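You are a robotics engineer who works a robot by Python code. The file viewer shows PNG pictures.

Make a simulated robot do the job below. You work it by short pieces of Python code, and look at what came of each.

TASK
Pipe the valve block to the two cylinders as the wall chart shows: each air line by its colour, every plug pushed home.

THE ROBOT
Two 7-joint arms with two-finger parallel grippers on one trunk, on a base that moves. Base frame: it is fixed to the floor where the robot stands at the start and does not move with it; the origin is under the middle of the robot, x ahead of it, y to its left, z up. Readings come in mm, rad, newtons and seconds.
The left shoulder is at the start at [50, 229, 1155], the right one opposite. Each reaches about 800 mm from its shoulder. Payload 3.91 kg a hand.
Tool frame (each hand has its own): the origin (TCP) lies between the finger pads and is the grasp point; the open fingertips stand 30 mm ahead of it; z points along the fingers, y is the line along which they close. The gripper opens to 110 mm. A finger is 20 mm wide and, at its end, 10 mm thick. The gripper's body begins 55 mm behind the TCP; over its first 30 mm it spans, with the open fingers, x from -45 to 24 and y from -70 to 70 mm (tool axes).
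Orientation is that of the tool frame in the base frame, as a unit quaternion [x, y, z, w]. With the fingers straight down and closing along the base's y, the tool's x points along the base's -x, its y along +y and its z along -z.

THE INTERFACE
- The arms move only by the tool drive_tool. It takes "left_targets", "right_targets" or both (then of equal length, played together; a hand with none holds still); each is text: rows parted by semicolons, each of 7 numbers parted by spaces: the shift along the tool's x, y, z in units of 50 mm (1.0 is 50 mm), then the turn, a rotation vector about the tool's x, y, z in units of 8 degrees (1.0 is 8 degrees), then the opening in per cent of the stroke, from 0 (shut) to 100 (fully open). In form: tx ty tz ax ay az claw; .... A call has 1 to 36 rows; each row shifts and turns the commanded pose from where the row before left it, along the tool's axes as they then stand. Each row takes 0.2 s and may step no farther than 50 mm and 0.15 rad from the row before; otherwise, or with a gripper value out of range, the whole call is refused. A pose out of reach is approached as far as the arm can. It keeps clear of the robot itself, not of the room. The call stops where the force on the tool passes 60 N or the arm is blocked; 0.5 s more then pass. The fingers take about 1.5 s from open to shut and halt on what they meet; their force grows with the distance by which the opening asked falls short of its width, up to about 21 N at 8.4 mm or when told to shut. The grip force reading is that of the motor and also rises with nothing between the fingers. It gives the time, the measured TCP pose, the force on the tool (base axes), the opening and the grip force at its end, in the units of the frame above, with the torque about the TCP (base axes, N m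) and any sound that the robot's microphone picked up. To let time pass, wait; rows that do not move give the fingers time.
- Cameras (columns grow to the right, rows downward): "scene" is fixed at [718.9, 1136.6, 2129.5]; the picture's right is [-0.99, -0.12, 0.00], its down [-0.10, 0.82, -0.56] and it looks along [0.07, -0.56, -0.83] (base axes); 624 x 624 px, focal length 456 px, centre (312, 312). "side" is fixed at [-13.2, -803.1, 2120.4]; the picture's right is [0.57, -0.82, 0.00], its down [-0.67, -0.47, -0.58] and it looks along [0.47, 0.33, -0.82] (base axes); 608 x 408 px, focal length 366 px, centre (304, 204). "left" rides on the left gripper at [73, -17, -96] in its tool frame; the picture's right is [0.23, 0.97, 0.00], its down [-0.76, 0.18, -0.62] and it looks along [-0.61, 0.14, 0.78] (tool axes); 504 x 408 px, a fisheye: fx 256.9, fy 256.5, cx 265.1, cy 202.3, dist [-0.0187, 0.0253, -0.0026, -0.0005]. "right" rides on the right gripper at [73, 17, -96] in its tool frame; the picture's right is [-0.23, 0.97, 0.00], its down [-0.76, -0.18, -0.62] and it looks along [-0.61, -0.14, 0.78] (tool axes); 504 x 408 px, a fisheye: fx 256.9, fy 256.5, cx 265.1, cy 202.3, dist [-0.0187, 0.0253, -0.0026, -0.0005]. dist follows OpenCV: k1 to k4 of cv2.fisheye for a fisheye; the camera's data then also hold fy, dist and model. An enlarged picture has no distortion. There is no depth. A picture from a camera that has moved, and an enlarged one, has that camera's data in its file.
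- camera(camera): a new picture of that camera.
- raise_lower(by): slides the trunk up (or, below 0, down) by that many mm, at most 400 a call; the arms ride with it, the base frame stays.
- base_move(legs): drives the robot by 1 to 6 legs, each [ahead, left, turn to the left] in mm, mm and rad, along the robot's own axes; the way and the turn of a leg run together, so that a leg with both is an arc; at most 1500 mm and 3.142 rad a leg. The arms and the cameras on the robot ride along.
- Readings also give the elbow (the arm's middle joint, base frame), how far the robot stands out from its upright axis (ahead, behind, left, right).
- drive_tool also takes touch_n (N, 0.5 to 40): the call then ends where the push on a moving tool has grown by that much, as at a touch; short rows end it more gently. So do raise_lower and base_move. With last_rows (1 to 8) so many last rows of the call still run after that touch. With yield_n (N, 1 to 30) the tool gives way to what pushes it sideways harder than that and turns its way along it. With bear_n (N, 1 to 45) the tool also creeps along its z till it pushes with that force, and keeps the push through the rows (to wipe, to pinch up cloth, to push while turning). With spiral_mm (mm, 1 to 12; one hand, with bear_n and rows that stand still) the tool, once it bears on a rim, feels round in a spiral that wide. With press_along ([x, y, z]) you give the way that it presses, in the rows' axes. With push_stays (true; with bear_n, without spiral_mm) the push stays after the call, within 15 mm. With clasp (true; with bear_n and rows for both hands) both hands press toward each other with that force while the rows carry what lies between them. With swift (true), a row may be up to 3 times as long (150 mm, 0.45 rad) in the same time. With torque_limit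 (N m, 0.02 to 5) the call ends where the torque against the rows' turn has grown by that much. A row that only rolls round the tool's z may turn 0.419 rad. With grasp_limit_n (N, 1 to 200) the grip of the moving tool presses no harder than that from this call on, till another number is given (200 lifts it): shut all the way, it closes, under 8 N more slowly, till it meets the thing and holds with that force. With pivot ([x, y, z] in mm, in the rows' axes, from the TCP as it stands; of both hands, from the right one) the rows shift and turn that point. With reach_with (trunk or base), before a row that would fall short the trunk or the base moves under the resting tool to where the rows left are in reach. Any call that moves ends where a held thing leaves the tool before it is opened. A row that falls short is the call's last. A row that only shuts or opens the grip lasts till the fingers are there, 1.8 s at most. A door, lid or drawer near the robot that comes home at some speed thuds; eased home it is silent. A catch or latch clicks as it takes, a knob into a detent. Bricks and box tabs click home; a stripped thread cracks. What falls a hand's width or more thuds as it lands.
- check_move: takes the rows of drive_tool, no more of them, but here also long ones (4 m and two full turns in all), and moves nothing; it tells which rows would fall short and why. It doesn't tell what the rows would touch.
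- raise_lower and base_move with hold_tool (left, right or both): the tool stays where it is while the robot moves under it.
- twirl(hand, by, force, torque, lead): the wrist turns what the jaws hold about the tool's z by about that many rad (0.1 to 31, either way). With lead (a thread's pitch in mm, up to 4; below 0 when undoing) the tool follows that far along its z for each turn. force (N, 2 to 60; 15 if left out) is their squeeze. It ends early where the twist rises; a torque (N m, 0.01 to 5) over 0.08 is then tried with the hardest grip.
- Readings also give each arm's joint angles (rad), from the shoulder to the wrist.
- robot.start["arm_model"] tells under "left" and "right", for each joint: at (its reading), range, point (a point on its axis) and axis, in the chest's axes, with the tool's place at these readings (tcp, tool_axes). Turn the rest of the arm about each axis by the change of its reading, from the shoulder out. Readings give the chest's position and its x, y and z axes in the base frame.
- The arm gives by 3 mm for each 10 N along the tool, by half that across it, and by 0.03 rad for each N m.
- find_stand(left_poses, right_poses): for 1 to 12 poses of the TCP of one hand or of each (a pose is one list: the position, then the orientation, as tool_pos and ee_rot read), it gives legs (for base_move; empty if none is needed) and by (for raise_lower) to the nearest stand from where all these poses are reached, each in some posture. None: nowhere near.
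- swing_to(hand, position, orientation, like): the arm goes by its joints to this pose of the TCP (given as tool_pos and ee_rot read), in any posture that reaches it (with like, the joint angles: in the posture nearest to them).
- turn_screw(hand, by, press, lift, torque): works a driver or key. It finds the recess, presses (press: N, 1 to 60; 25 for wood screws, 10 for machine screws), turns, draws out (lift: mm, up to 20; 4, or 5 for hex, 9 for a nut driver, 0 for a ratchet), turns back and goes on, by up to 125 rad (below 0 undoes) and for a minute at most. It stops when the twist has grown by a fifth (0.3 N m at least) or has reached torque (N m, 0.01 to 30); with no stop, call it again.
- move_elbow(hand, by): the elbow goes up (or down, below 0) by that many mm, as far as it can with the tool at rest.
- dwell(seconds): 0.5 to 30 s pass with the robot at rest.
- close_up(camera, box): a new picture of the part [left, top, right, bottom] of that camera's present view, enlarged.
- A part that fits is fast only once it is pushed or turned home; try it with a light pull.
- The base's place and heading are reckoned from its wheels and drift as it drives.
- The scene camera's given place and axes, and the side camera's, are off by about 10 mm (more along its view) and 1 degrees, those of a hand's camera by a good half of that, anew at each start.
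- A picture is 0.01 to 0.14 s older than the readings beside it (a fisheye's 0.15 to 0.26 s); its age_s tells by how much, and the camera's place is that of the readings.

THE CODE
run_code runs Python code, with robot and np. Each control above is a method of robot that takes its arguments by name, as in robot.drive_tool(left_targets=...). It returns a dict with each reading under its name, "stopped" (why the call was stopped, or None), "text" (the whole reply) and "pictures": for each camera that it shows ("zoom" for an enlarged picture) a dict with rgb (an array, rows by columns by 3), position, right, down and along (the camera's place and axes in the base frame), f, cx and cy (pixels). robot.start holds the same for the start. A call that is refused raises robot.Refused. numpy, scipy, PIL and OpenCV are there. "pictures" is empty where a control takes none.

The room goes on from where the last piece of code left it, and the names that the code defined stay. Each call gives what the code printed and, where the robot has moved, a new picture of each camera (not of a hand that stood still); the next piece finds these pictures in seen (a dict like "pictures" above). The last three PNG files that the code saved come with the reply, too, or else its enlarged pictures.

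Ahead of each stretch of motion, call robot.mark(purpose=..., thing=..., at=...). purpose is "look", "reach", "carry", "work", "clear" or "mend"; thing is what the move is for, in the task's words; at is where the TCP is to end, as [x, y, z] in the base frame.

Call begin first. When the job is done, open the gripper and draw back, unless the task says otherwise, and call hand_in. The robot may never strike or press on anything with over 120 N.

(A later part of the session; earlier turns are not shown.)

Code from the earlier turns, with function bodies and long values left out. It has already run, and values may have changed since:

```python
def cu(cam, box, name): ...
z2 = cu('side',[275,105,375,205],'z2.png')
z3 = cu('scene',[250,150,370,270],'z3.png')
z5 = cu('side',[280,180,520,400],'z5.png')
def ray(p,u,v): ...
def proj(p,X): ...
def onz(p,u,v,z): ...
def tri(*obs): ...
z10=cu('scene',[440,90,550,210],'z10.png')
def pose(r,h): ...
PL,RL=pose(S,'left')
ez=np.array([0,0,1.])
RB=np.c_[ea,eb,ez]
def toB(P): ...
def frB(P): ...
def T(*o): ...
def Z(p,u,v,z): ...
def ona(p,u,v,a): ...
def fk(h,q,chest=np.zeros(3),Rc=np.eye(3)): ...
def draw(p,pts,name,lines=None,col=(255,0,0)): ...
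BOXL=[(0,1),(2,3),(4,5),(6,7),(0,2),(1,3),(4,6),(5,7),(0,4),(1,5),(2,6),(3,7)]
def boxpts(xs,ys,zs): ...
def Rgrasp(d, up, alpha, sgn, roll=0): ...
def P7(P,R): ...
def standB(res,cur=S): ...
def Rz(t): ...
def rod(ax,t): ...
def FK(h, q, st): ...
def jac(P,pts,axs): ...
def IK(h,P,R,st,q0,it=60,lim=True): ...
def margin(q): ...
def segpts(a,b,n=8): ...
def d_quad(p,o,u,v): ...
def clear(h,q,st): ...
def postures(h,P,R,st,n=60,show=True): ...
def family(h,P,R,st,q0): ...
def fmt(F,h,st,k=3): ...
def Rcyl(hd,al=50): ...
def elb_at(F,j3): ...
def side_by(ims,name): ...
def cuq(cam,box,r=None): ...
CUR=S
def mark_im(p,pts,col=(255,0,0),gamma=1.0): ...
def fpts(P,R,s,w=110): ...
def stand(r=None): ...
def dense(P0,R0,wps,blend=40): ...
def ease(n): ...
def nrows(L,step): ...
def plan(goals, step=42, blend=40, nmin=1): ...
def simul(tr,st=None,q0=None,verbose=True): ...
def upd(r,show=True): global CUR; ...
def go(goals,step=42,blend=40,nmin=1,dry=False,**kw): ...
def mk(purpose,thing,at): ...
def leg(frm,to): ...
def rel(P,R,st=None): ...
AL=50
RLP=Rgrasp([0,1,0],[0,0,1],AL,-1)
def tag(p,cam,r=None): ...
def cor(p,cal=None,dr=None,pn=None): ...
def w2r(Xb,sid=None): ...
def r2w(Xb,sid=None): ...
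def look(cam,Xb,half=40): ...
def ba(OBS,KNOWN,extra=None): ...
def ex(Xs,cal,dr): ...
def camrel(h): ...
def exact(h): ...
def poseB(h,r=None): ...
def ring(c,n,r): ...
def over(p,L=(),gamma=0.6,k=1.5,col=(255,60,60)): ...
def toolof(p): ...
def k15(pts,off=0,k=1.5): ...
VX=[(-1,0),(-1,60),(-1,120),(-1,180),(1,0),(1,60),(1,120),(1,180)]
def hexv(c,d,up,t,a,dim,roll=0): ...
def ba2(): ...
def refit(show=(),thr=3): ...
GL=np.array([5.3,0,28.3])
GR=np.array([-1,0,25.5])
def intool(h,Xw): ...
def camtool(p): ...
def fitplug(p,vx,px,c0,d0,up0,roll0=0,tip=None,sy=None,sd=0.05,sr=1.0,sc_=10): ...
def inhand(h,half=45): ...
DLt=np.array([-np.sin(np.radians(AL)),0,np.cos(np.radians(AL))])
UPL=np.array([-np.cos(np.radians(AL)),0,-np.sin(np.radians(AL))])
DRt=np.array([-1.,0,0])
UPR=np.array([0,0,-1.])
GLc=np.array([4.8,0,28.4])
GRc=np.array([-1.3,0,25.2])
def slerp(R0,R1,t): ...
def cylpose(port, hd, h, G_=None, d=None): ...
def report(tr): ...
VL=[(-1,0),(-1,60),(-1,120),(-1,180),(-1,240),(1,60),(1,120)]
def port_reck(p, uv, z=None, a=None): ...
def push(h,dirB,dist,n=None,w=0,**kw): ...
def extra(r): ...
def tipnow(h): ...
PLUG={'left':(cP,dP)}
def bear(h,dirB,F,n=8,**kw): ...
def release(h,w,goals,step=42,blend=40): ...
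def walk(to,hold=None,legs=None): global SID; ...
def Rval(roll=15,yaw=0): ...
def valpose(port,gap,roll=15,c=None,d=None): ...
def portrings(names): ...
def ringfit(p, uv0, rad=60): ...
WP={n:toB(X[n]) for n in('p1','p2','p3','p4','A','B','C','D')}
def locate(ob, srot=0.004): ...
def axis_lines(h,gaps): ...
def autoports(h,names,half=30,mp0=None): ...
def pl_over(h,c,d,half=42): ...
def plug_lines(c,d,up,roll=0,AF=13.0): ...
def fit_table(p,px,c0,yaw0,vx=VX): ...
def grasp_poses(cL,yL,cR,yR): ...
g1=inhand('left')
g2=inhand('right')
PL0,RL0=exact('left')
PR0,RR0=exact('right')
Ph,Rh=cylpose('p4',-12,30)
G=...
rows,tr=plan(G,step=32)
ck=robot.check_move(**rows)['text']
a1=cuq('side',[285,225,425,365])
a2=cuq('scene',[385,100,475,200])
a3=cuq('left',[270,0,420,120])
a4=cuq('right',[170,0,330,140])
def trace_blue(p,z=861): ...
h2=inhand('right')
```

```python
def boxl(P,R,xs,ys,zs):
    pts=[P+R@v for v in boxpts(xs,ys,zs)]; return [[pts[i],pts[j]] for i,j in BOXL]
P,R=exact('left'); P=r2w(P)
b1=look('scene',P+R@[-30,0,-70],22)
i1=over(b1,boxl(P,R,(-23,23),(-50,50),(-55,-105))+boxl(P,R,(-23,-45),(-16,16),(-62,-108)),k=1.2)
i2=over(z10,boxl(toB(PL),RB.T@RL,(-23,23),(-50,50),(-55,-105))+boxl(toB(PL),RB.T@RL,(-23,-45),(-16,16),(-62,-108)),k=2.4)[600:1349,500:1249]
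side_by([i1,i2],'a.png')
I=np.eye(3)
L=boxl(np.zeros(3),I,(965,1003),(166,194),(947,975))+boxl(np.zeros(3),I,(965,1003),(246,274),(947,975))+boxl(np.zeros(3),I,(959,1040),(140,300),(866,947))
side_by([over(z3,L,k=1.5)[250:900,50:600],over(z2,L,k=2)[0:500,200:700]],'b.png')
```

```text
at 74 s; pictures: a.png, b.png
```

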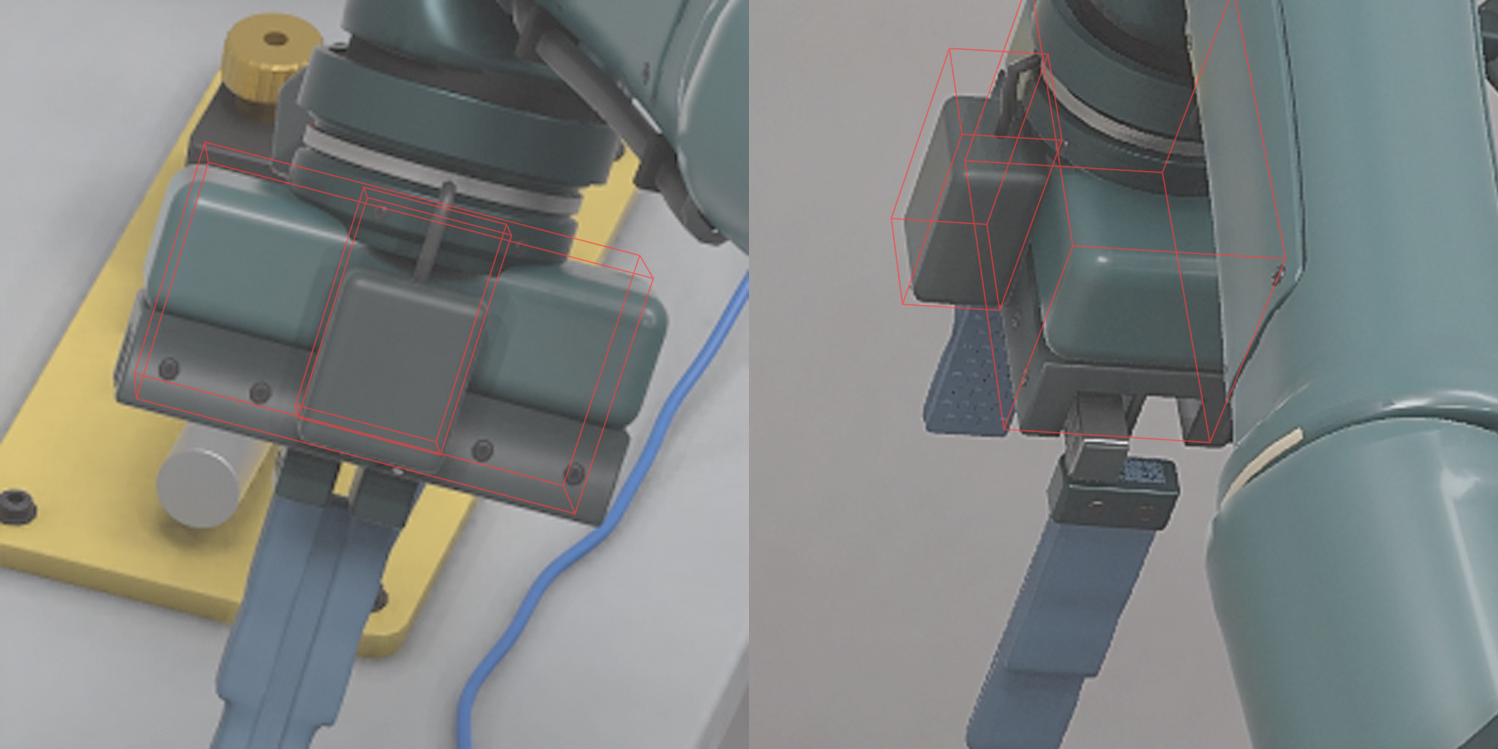

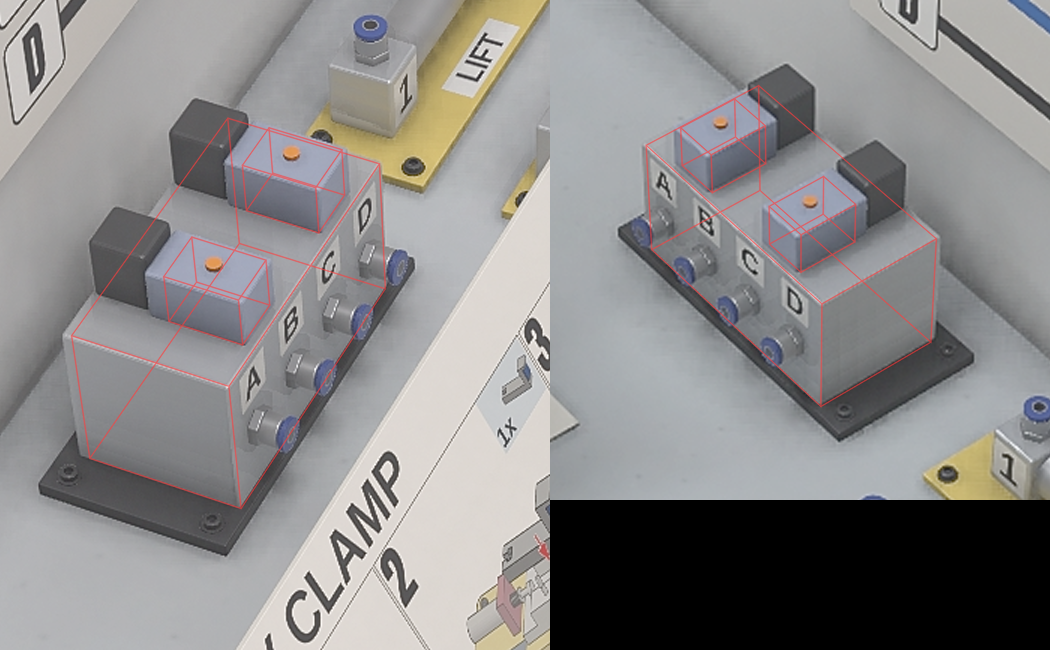

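```python
cL=np.array([653.2,-195.5,865.5]); yL=np.radians(91.5)
gL,gR=grasp_poses(cL,yL,np.array([656,-724,865.3]),np.radians(-90.3))
PR0,RR0=exact('right'); gRh=(gR[0]+[0,0,4.5],gR[1])
mk('mend','blue air line plugs',gL[0]+[0,-6,40])
r=go({'left':([(gL[0]+[0,-6,40],gL[1])],27),'right':([(gRh[0]+[0,2,25],gR[1]),gRh],0)},step=14)
e1,i1=pl_over('left',cL,[np.cos(yL),np.sin(yL),0]); h2=inhand('right')
side_by([i1,over(h2)],'a.png')
```

```text
left 9 rows ok True min clr(placard,wall,table) [373. 360.  78.] margin 0.24 q [ 1.76  0.25 -2.1   1.47 -1.59  1.76 -0.39] elbow [ 520. -101. 1202.]
right 9 rows ok True min clr(placard,wall,table) [831.  92.  91.] margin 0.47 q [ 1.53  1.   -1.74  1.58 -1.59  1.37 -0.99] elbow [ 399. -867. 1145.]
stopped: None t 75.9 stand [ 166.8 -385.5   -0.3 1154.4]
  left [ 652.4 -215.9  927.8] F [-0.  -0.3 -0.6] w 30.2 g 0.1 q [ 1.75  0.24 -2.1   1.46 -1.6   1.76 -0.39] elbow [ 522. -104. 1201.]
  right [ 655.1 -722.   894.5] F [-1.6  0.1  3.6] w 13.7 g 21.0 q [ 1.52  1.   -1.72  1.57 -1.6   1.38 -0.99] elbow [ 397. -866. 1144.]
  err left [-1.2 -0.3 -2.1] [-0.19  0.    0.06]
  err right [-0.9  1.  -0.1] [ 0.19 -0.12 -0.12]
at 76 s; pictures: scene, right, left, side, a.png
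```

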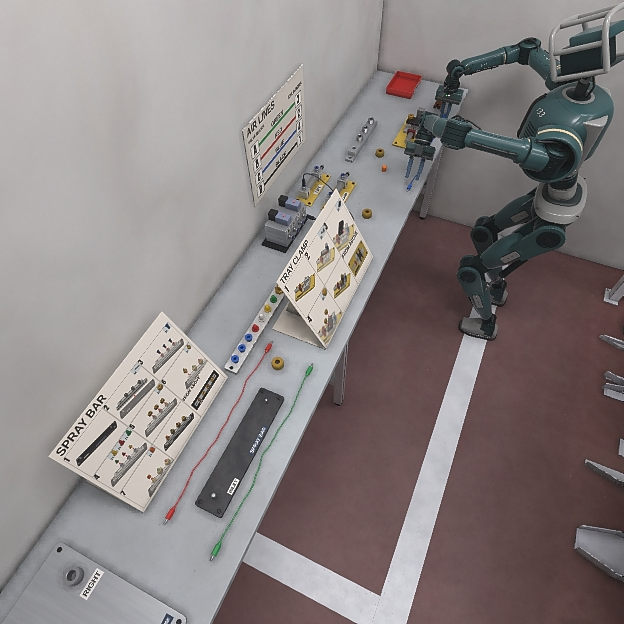

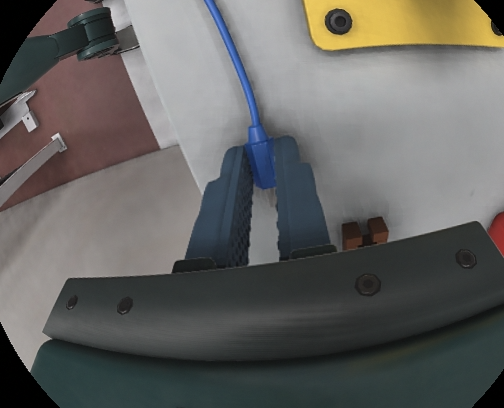

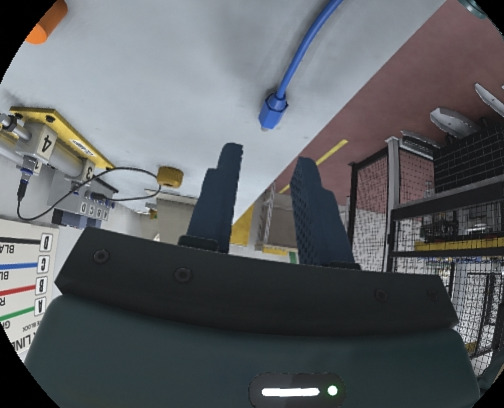

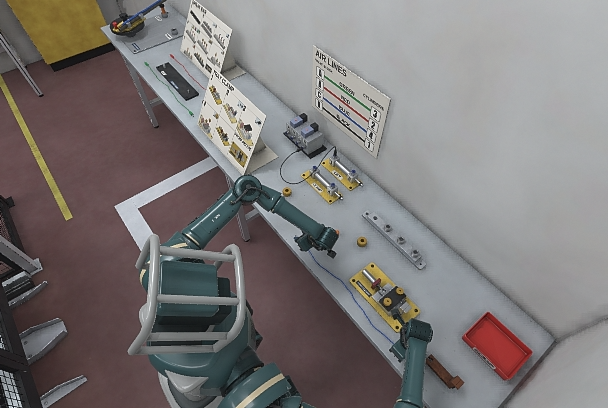

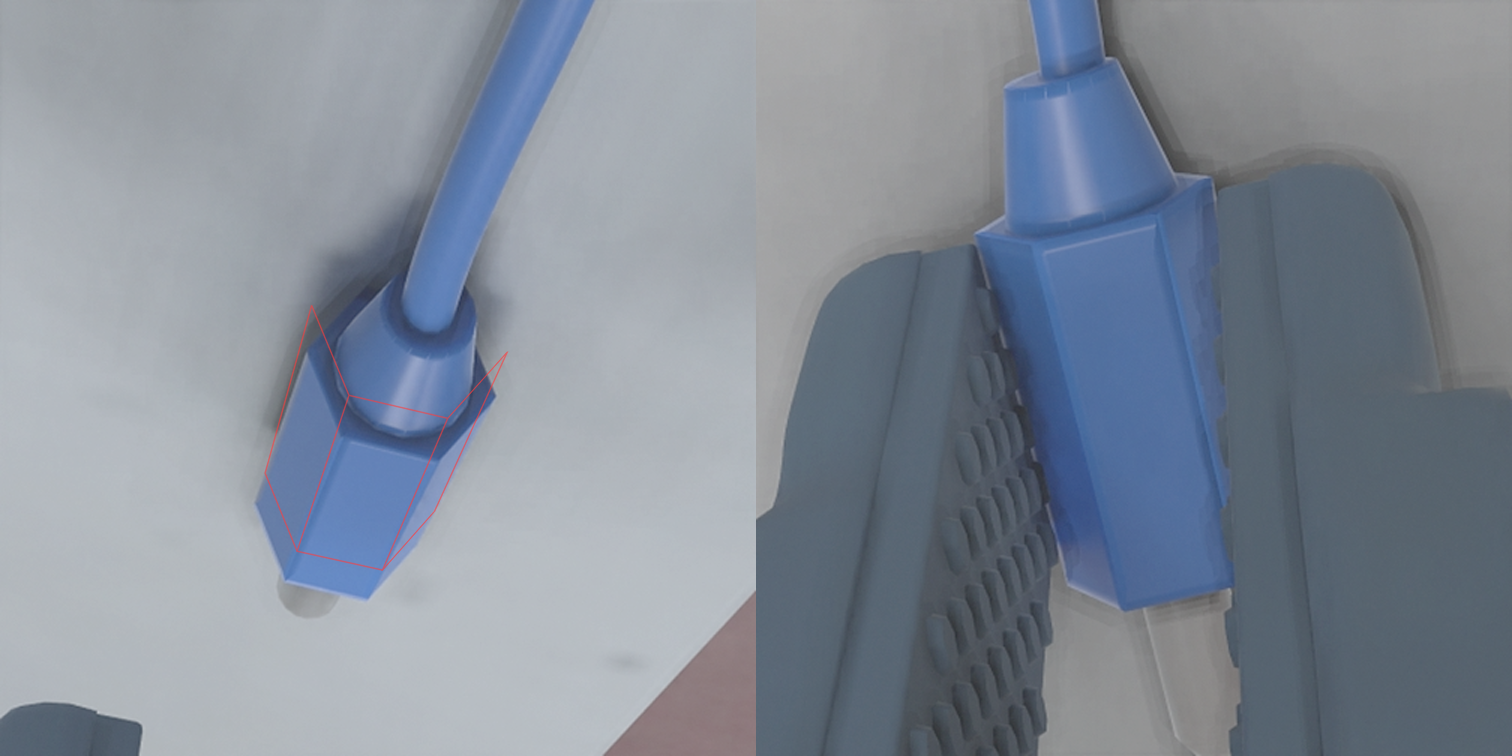

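```python
a=fitplug(g1,VX[:4]+VX[5:],k15([(535,383),(466,470),(346,447),(303,338),(391,568),(291,550),(253,458)]),GL,DLt,UPL,sd=0.02)
print('above low corner',(RLP@(a[0]-[10,0,30]))[2])
b=fitplug(g2,VX,k15([(1183,206),(1121,270),(995,296),(941,260),(1263,536),(1211,602),(1094,624),(1043,572)],756),GR,DRt,UPR,sd=0.02)
cL,yL=fit_table(e1,k15([(496,396),(437,462),(339,436),(307,352),(420,543),(369,600),(285,580),(255,503)]),cL,np.pi/2)
```

```text
plug in tool [ 5.34  0.07 25.6 ] dir [-0.765 -0.007  0.644] alpha 49.9 roll -0.7 rms 0.25
above low corner 6.371095162240622
plug in tool [-0.59 -1.25 24.66] dir [-1.     0.004 -0.007] alpha 90.4 roll 0.4 rms 0.54
plug [ 652.8 -189.8  865.4] yaw 90.1 rms 0.63
at 76 s; pictures: none, as the robot has not moved
```

```python
RL_=Rgrasp([np.cos(yL),np.sin(yL),0],ez,AL,-1,-4); gL=(cL-RL_@np.array([5.3,0,27.8]),RL_)
PR0,RR0=exact('right'); gR=(np.array([PR0[0],PR0[1]+0.5,890.0]),RR0)
mk('mend','blue air line plugs',gL[0])
rows,tr=plan({'left':([gL],23),'right':([gR],23)},step=8)
r=upd(robot.drive_tool(right_targets='0 0 0 0 0 0 23'),False)
r=go({'left':([gL],23),'right':([gR],23)},step=8,touch_n=3.5)
g1=inhand('left');g2=inhand('right'); side_by([over(g1),over(g2)],'a.png')
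```

```text
left 7 rows ok True min clr(placard,wall,table) [362. 381.  40.] margin 0.25 q [ 1.7   0.27 -2.15  1.52 -1.7   1.68 -0.31] elbow [ 521.  -93. 1184.]
right 7 rows ok True min clr(placard,wall,table) [841.  94.  86.] margin 0.64 q [ 1.51  1.   -1.72  1.58 -1.6   1.37 -0.98] elbow [ 398. -866. 1140.]
stopped: None t 78.8 stand [ 167.  -385.8   -0.3 1154.4]
  left [ 651.1 -202.9  890.1] F [ 0.1 -0.6  2.9] w 24.9 g 0.0 q [ 1.7   0.26 -2.15  1.5  -1.7   1.69 -0.31] elbow [ 523.  -99. 1184.]
  right [ 654.4 -723.   891.1] F [-0.4  0.7 -0.7] w 25.7 g 0.1 q [ 1.51  1.   -1.72  1.58 -1.6   1.37 -0.99] elbow [ 397. -867. 1141.]
  err left [0.  0.7 0.1] [0.51 0.32 0.24]
  err right [-0.7 -1.4  1.1] [-0.01 -0.    0.07]
at 79 s; pictures: scene, right, left, side, a.png
```

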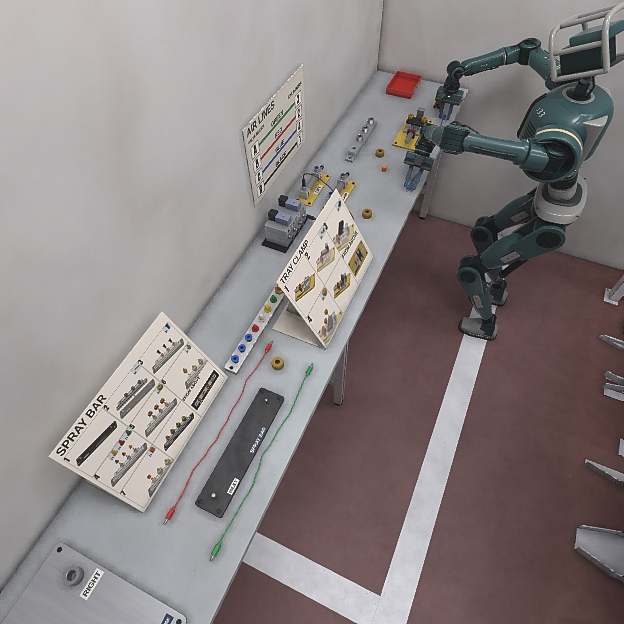

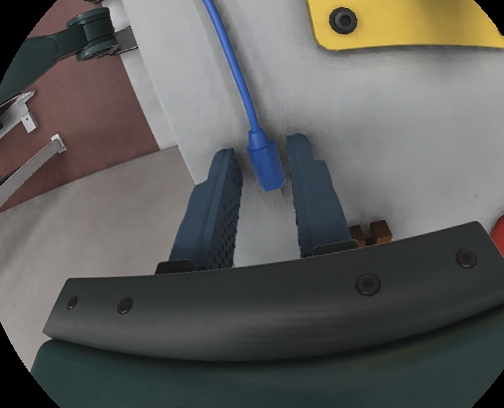

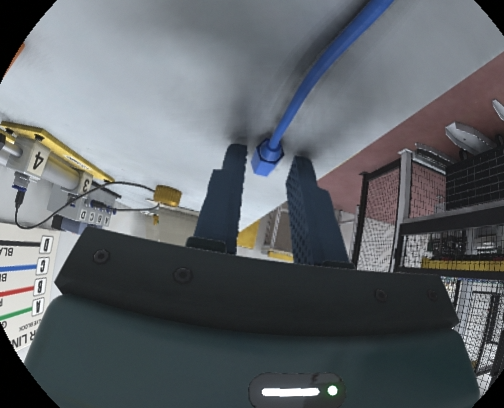

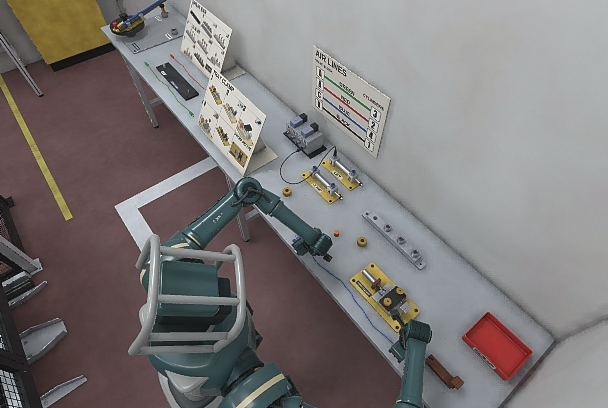

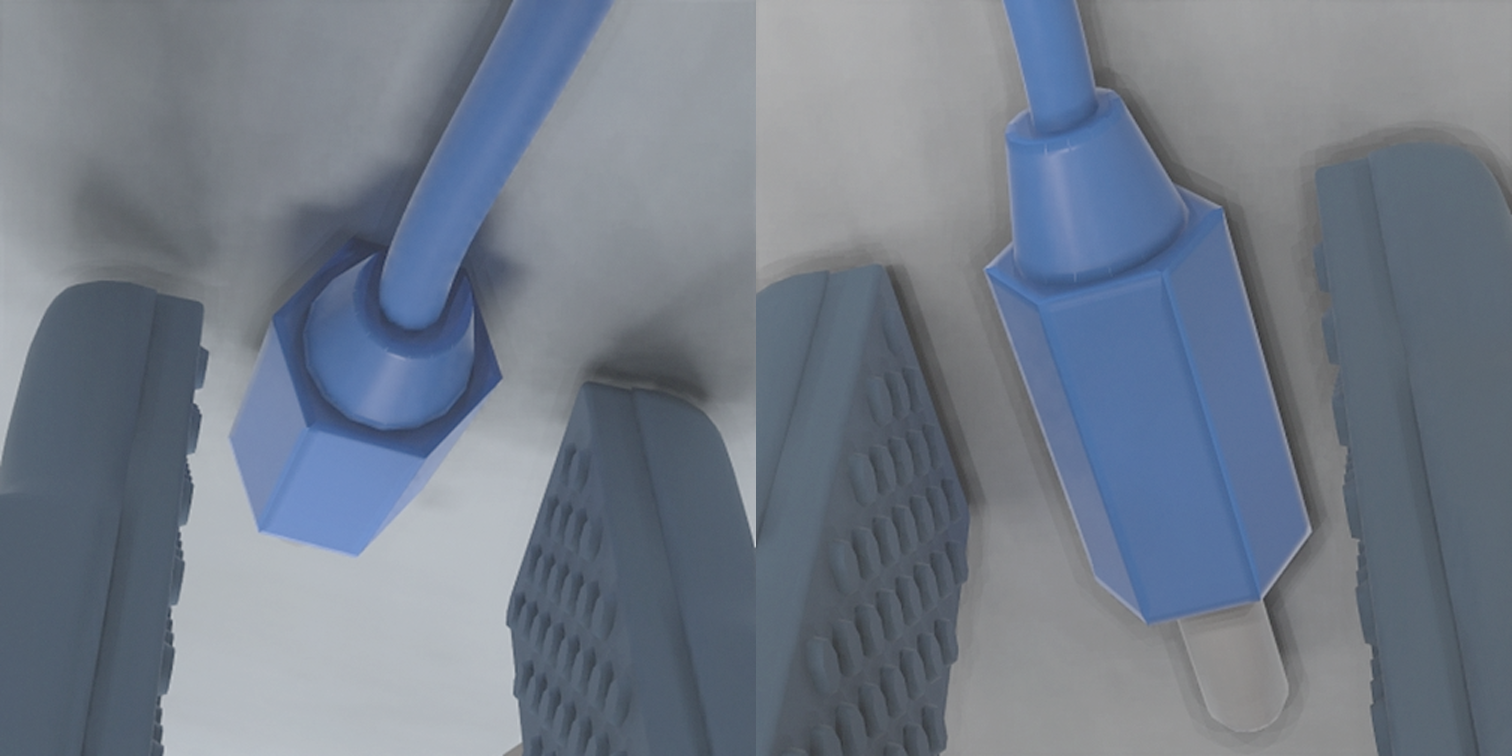

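```python
r=upd(robot.drive_tool(left_targets='0 0 0 0 0 0 0',right_targets='0 0 0 0 0 0 0'))
g1=inhand('left');g2=inhand('right'); side_by([over(g1),over(g2)],'a.png')
PL0,RL0=exact('left'); PR0,RR0=exact('right')
mk('carry','blue air line to cylinder port 4',PL0+[0,-28,70])
r=go({'left':([(PL0+[0,-10,12],RL0),(PL0+[0,-28,70],RL0)],0),'right':([(PR0+[0,10,12],RR0),(PR0+[0,28,70],RR0)],0)},step=12,blend=8)
h1=inhand('left');h2=inhand('right'); side_by([over(h1),over(h2)],'b.png')
```

```text
stopped: None t 79.6 stand [ 166.9 -385.9   -0.3 1154.3]
  left [ 650.4 -203.   890.1] F [-1.4 -0.9  2.9] w 13.5 g 21.2 q [ 1.7   0.26 -2.15  1.51 -1.7   1.68 -0.31] elbow [ 523.  -92. 1182.]
  right [ 654.2 -722.7  891.3] F [-0.8 -0.5 -0.4] w 14.1 g 21.1 q [ 1.51  1.   -1.72  1.57 -1.6   1.38 -0.99] elbow [ 398. -866. 1144.]
left 8 rows ok True min clr(placard,wall,table) [364. 391.  43.] margin 0.21 q [ 1.82  0.23 -2.06  1.52 -1.59  1.8  -0.33] elbow [ 517. -104. 1219.]
right 8 rows ok True min clr(placard,wall,table) [817.  94.  91.] margin 0.48 q [ 1.63  0.97 -1.67  1.63 -1.53  1.53 -0.91] elbow [ 405. -861. 1165.]
stopped: None t 81.5 stand [ 166.8 -385.9   -0.3 1158.6]
  left [ 651.7 -230.6  959.9] F [ 0.1 -0.6  0.5] w 13.5 g 20.4 q [ 1.8   0.23 -2.06  1.51 -1.6   1.79 -0.34] elbow [ 518. -107. 1222.]
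  right [ 653.7 -691.4  961.5] F [ 0.3  0.4 -0.2] w 13.7 g 21.1 q [ 1.63  0.96 -1.67  1.63 -1.54  1.52 -0.91] elbow [ 406. -860. 1168.]
  err left [ 1.3  0.5 -0.2] [-0.14 -0.04 -0.07]
  err right [-0.5  3.3  0.2] [-0.09 -0.11 -0.06]
at 82 s; pictures: scene, right, left, side, a.png, b.png
```

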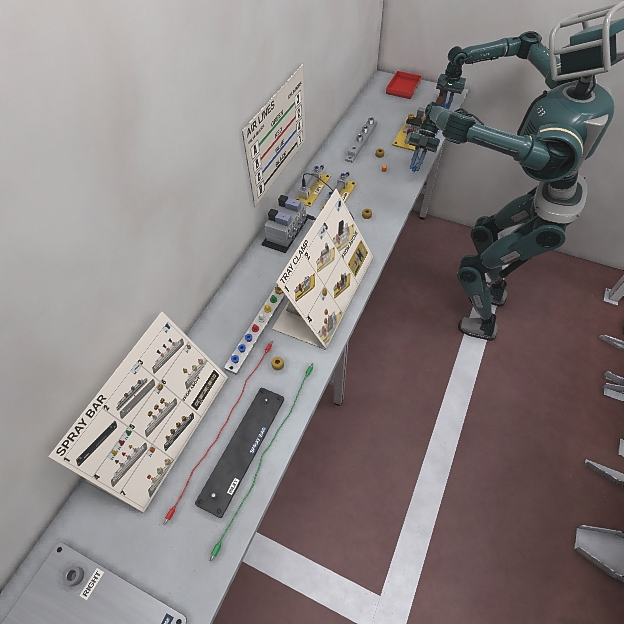

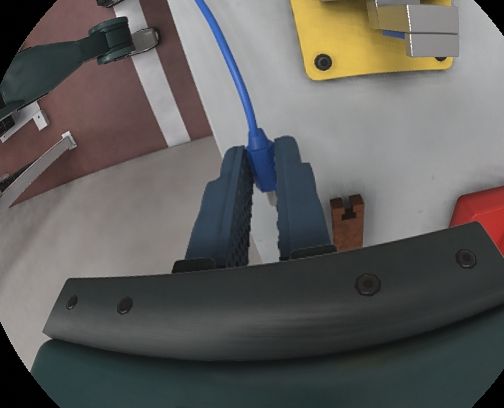

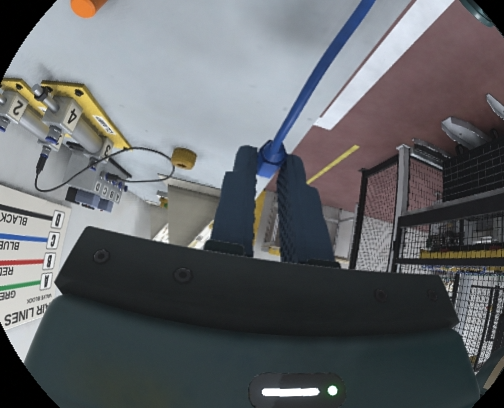

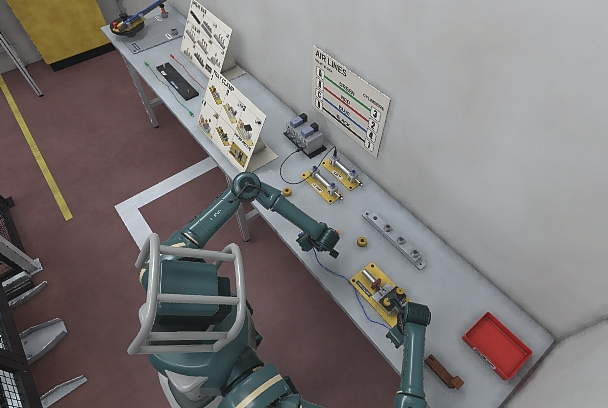

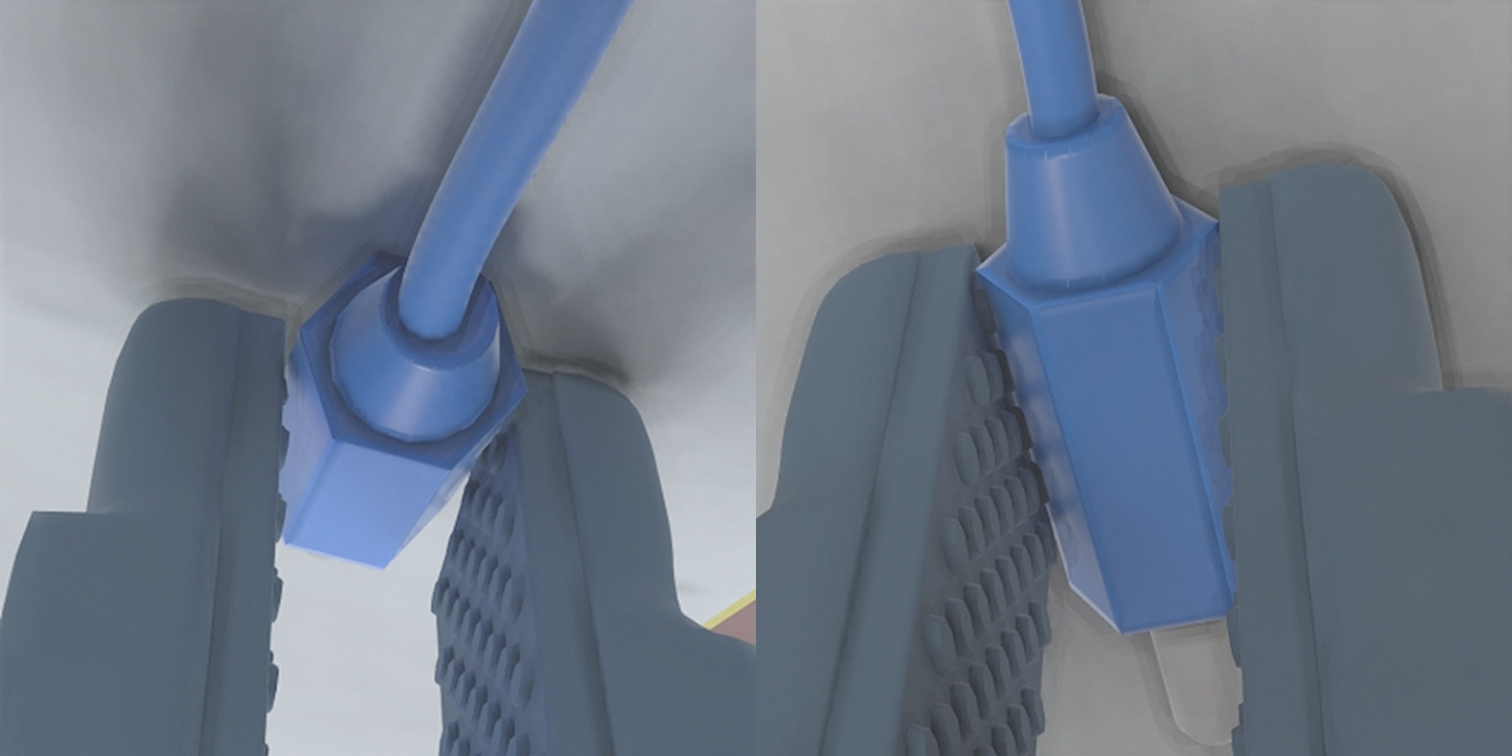

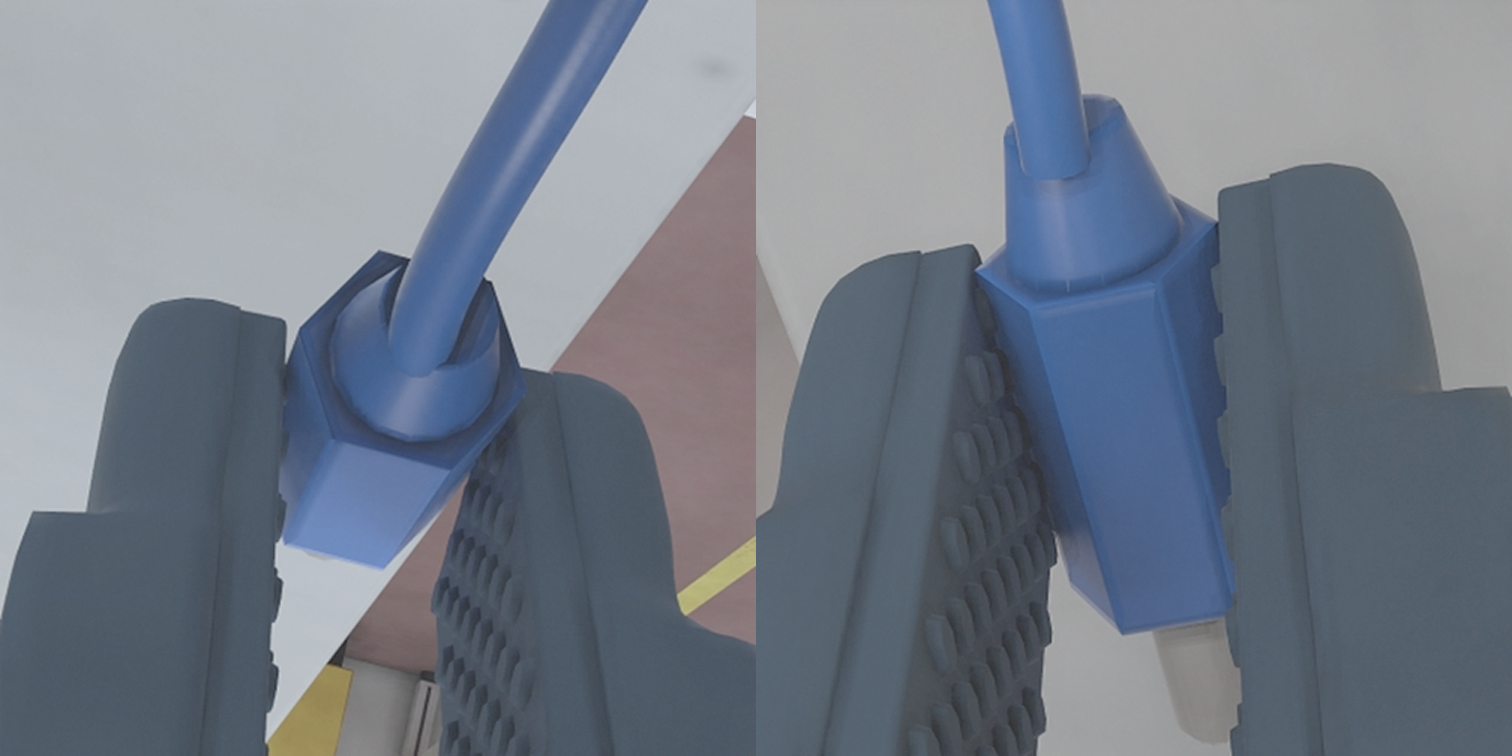

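```python
PL0,RL0=exact('left'); PR0,RR0=exact('right')
Ph,Rh=cylpose('p4',-12,30)
G={'left':([([690,-225,1035],slerp(RL0,Rh,0.25)),([835,-120,1045],slerp(RL0,Rh,0.9)),(Ph,Rh)],0),
   'right':([([655,-630,1055],RR0),([700,-400,1070],Rval(0,-55))],0)}
rows,tr=plan(G,step=26); report(tr)
mk('carry','blue air line to cylinder port 4',Ph)
r=go(G,step=26)
h1=inhand('left',50);h2=inhand('right')
L=portrings(['p4'])
side_by([over(h1,L),over(h2)],'a.png')
s1=look('scene',WP['p4']+[0,0,30],30); s2=look('side',WP['p4']+[0,0,30],24)
side_by([over(s1,L,k=1.2),over(s2,L,k=1.5)],'b.png')
```

```text
plug distance [473, 467, 459, 451, 444, 437, 431, 426, 423, 419, 414, 408, 402, 396, 391, 386, 381, 376, 372, 368, 364, 361, 361, 363, 368, 373, 376]
left 27 rows ok True min clr(placard,wall,table) [229. 209. 117.] margin 0.22 q [ 1.57  0.76 -1.72  1.15 -1.78  0.58  0.35] elbow [ 458.   40. 1154.]
right 27 rows ok True min clr(placard,wall,table) [540. 101. 162.] margin 0.31 q [ 1.77  0.13 -1.55  1.11 -1.41  1.69 -1.2 ] elbow [ 519. -637. 1220.]
stopped: None t 87.4 stand [ 167.  -385.    -0.3 1156.4]
  left [882.6 -90.1 993. ] F [ 0.3  0.9 -0.7] w 13.5 g 21.3 q [ 1.57  0.75 -1.72  1.16 -1.78  0.59  0.35] elbow [ 457.   40. 1154.]
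  right [ 700.3 -402.7 1071. ] F [-0.5 -0.6 -0.1] w 13.7 g 21.0 q [ 1.78  0.13 -1.55  1.11 -1.41  1.7  -1.2 ] elbow [ 521. -639. 1220.]
  err left [ 0.2 -2.4  1.4] [ 0.21 -0.1  -0.11]
  err right [ 0.3 -2.7  1. ] [ 0.26 -0.23  0.22]
at 87 s; pictures: scene, right, left, side, a.png, b.png
```

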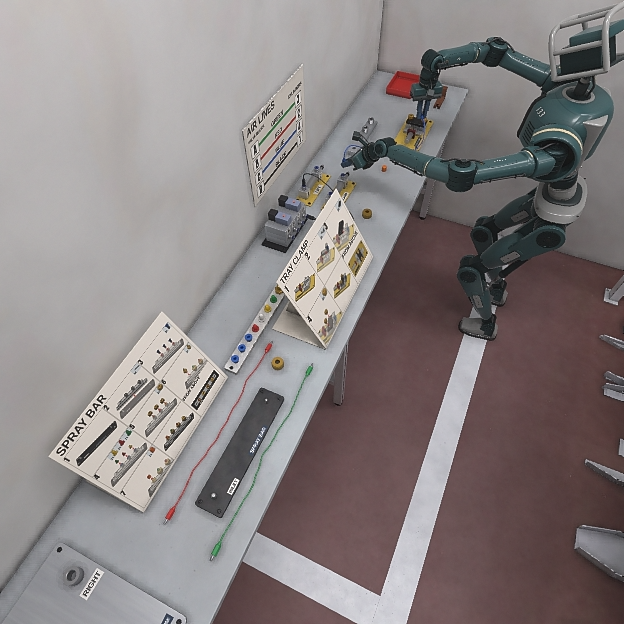

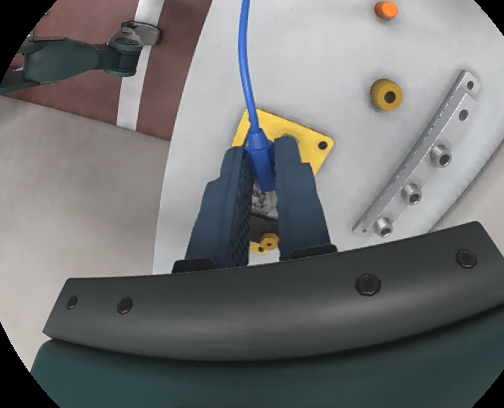

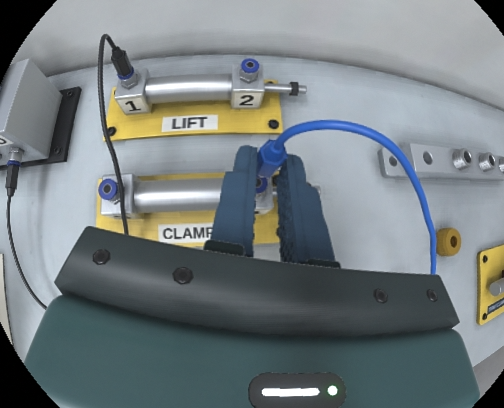

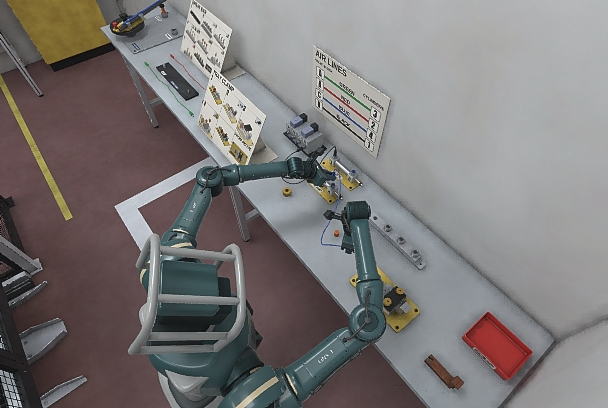

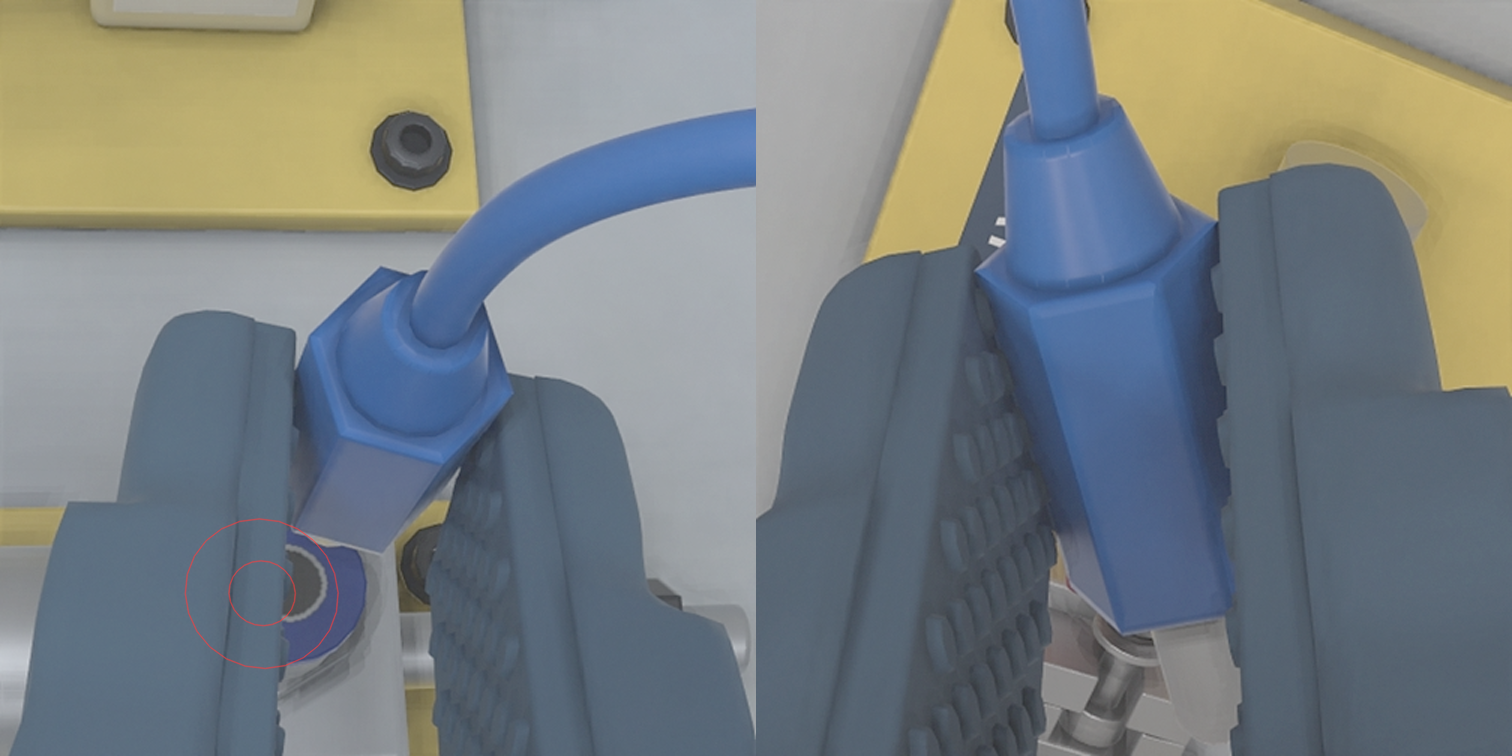

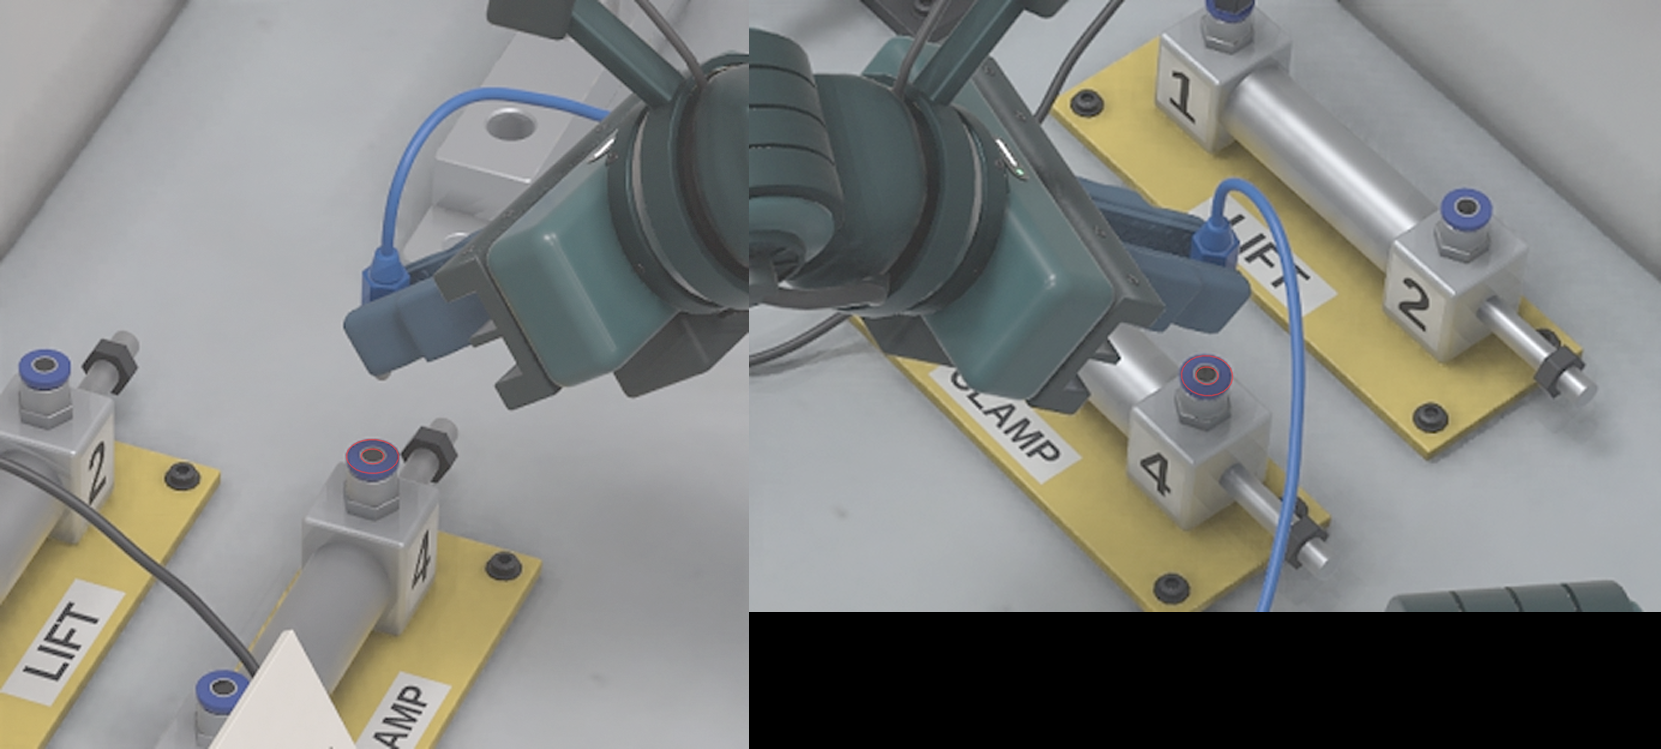

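```python
cP,dP,uP=fitplug(h1,VL,k15([(513,390),(442,463),(340,435),(307,337),(381,267),(383,553),(293,530)]),GLc,DLt,UPL,sy=0.3,sc_=1.5)
PLUG['left']=(cP,dP)
ob=autoports('left',['p2','p3'])
ob.append((h1,'p4',np.array(k15([(292,583)])[0])))
mp=locate(ob); pt=mp(WP['p4']); tip=tipnow('left'); print('port',pt,'own ray',port_reck(h1,ob[-1][2],z=pt[2]),'tip',tip,'dir',exact('left')[1]@dP)
ct,e=T((s1,*k15([(386,253)],0,1.2)[0]),(s2,*k15([(1216,223)],749,1.5)[0])); print('fixed cams: port - cone top',WP['p4']-ct,e)
```

```text
plug in tool [ 4.83  0.05 27.06] dir [-0.768  0.002  0.641] alpha 50.2 roll 4.1 rms 0.42
shift [ 0.86 -2.75  1.22] rot [0.27 0.11 0.16] sd [0.12 0.1  0.22] res [ 1.7  0.  -0.1  1.5 -1.8 -1.9]
port [907.734 -95.715 922.293] own ray [907.41  -95.992 922.293] tip [905.882 -95.027 953.533] dir [-0.002  0.002 -1.   ]
fixed cams: port - cone top [  2.212  -0.328 -77.761] [0.1, 0.1]
at 87 s; pictures: c.png
```

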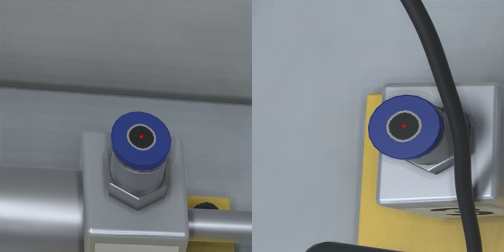

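```python
P,R=exact('left'); cor_=np.array([1.3,-0.7,0])
Pn=P+cor_+[0,0,pt[2]+4-tip[2]]
mk('carry','blue air line to cylinder port 4',Pn)
r=go({'left':([(P+cor_+[0,0,-12],R),(Pn,R)],0)},step=10,blend=8)
h1=inhand('left',50)
ob=autoports('left',['p2','p3'],mp0=mp); mp=locate(ob); pt=mp(WP['p4']); print('port',pt,'tip',tipnow('left'))
g=tipnow('left')[2]-pt[2]
s1=look('scene',WP['p4']+[0,0,20],26)
side_by([over(h1,axis_lines('left',[(g,3.6),(g,8.3)])),over(s1,k=1.2)],'a.png')
```

```text
left 4 rows ok True min clr(placard,wall,table) [230. 208. 115.] margin 0.83 q [ 1.53  0.74 -1.73  1.13 -1.81  0.54  0.37] elbow [ 462.   36. 1143.]
stopped: None t 88.7 stand [ 166.9 -385.    -0.3 1156.4]
  left [886.2 -90.7 965.7] F [ 0.8  0.8 -0.5] w 13.5 g 21.4 q [ 1.52  0.74 -1.73  1.12 -1.8   0.54  0.35] elbow [ 464.   36. 1144.]
  right [ 699.5 -402.1 1070. ] F [ 0.6  0.6 -0.2] w 13.7 g 21.0 q [ 1.78  0.13 -1.55  1.11 -1.41  1.7  -1.2 ] elbow [ 520. -639. 1221.]
  err left [ 2.3  0.1 -0. ] [0.07 0.11 0.02]
shift [ 2.37 -1.19  0.17] rot [ 0.01  0.01 -0.16] sd [0.14 0.19 0.26] res [-0. -0.  0.  0.]
port [909.011 -93.928 921.358] tip [909.367 -95.542 926.212]
at 89 s; pictures: scene, left, side, c.png, a.png
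```

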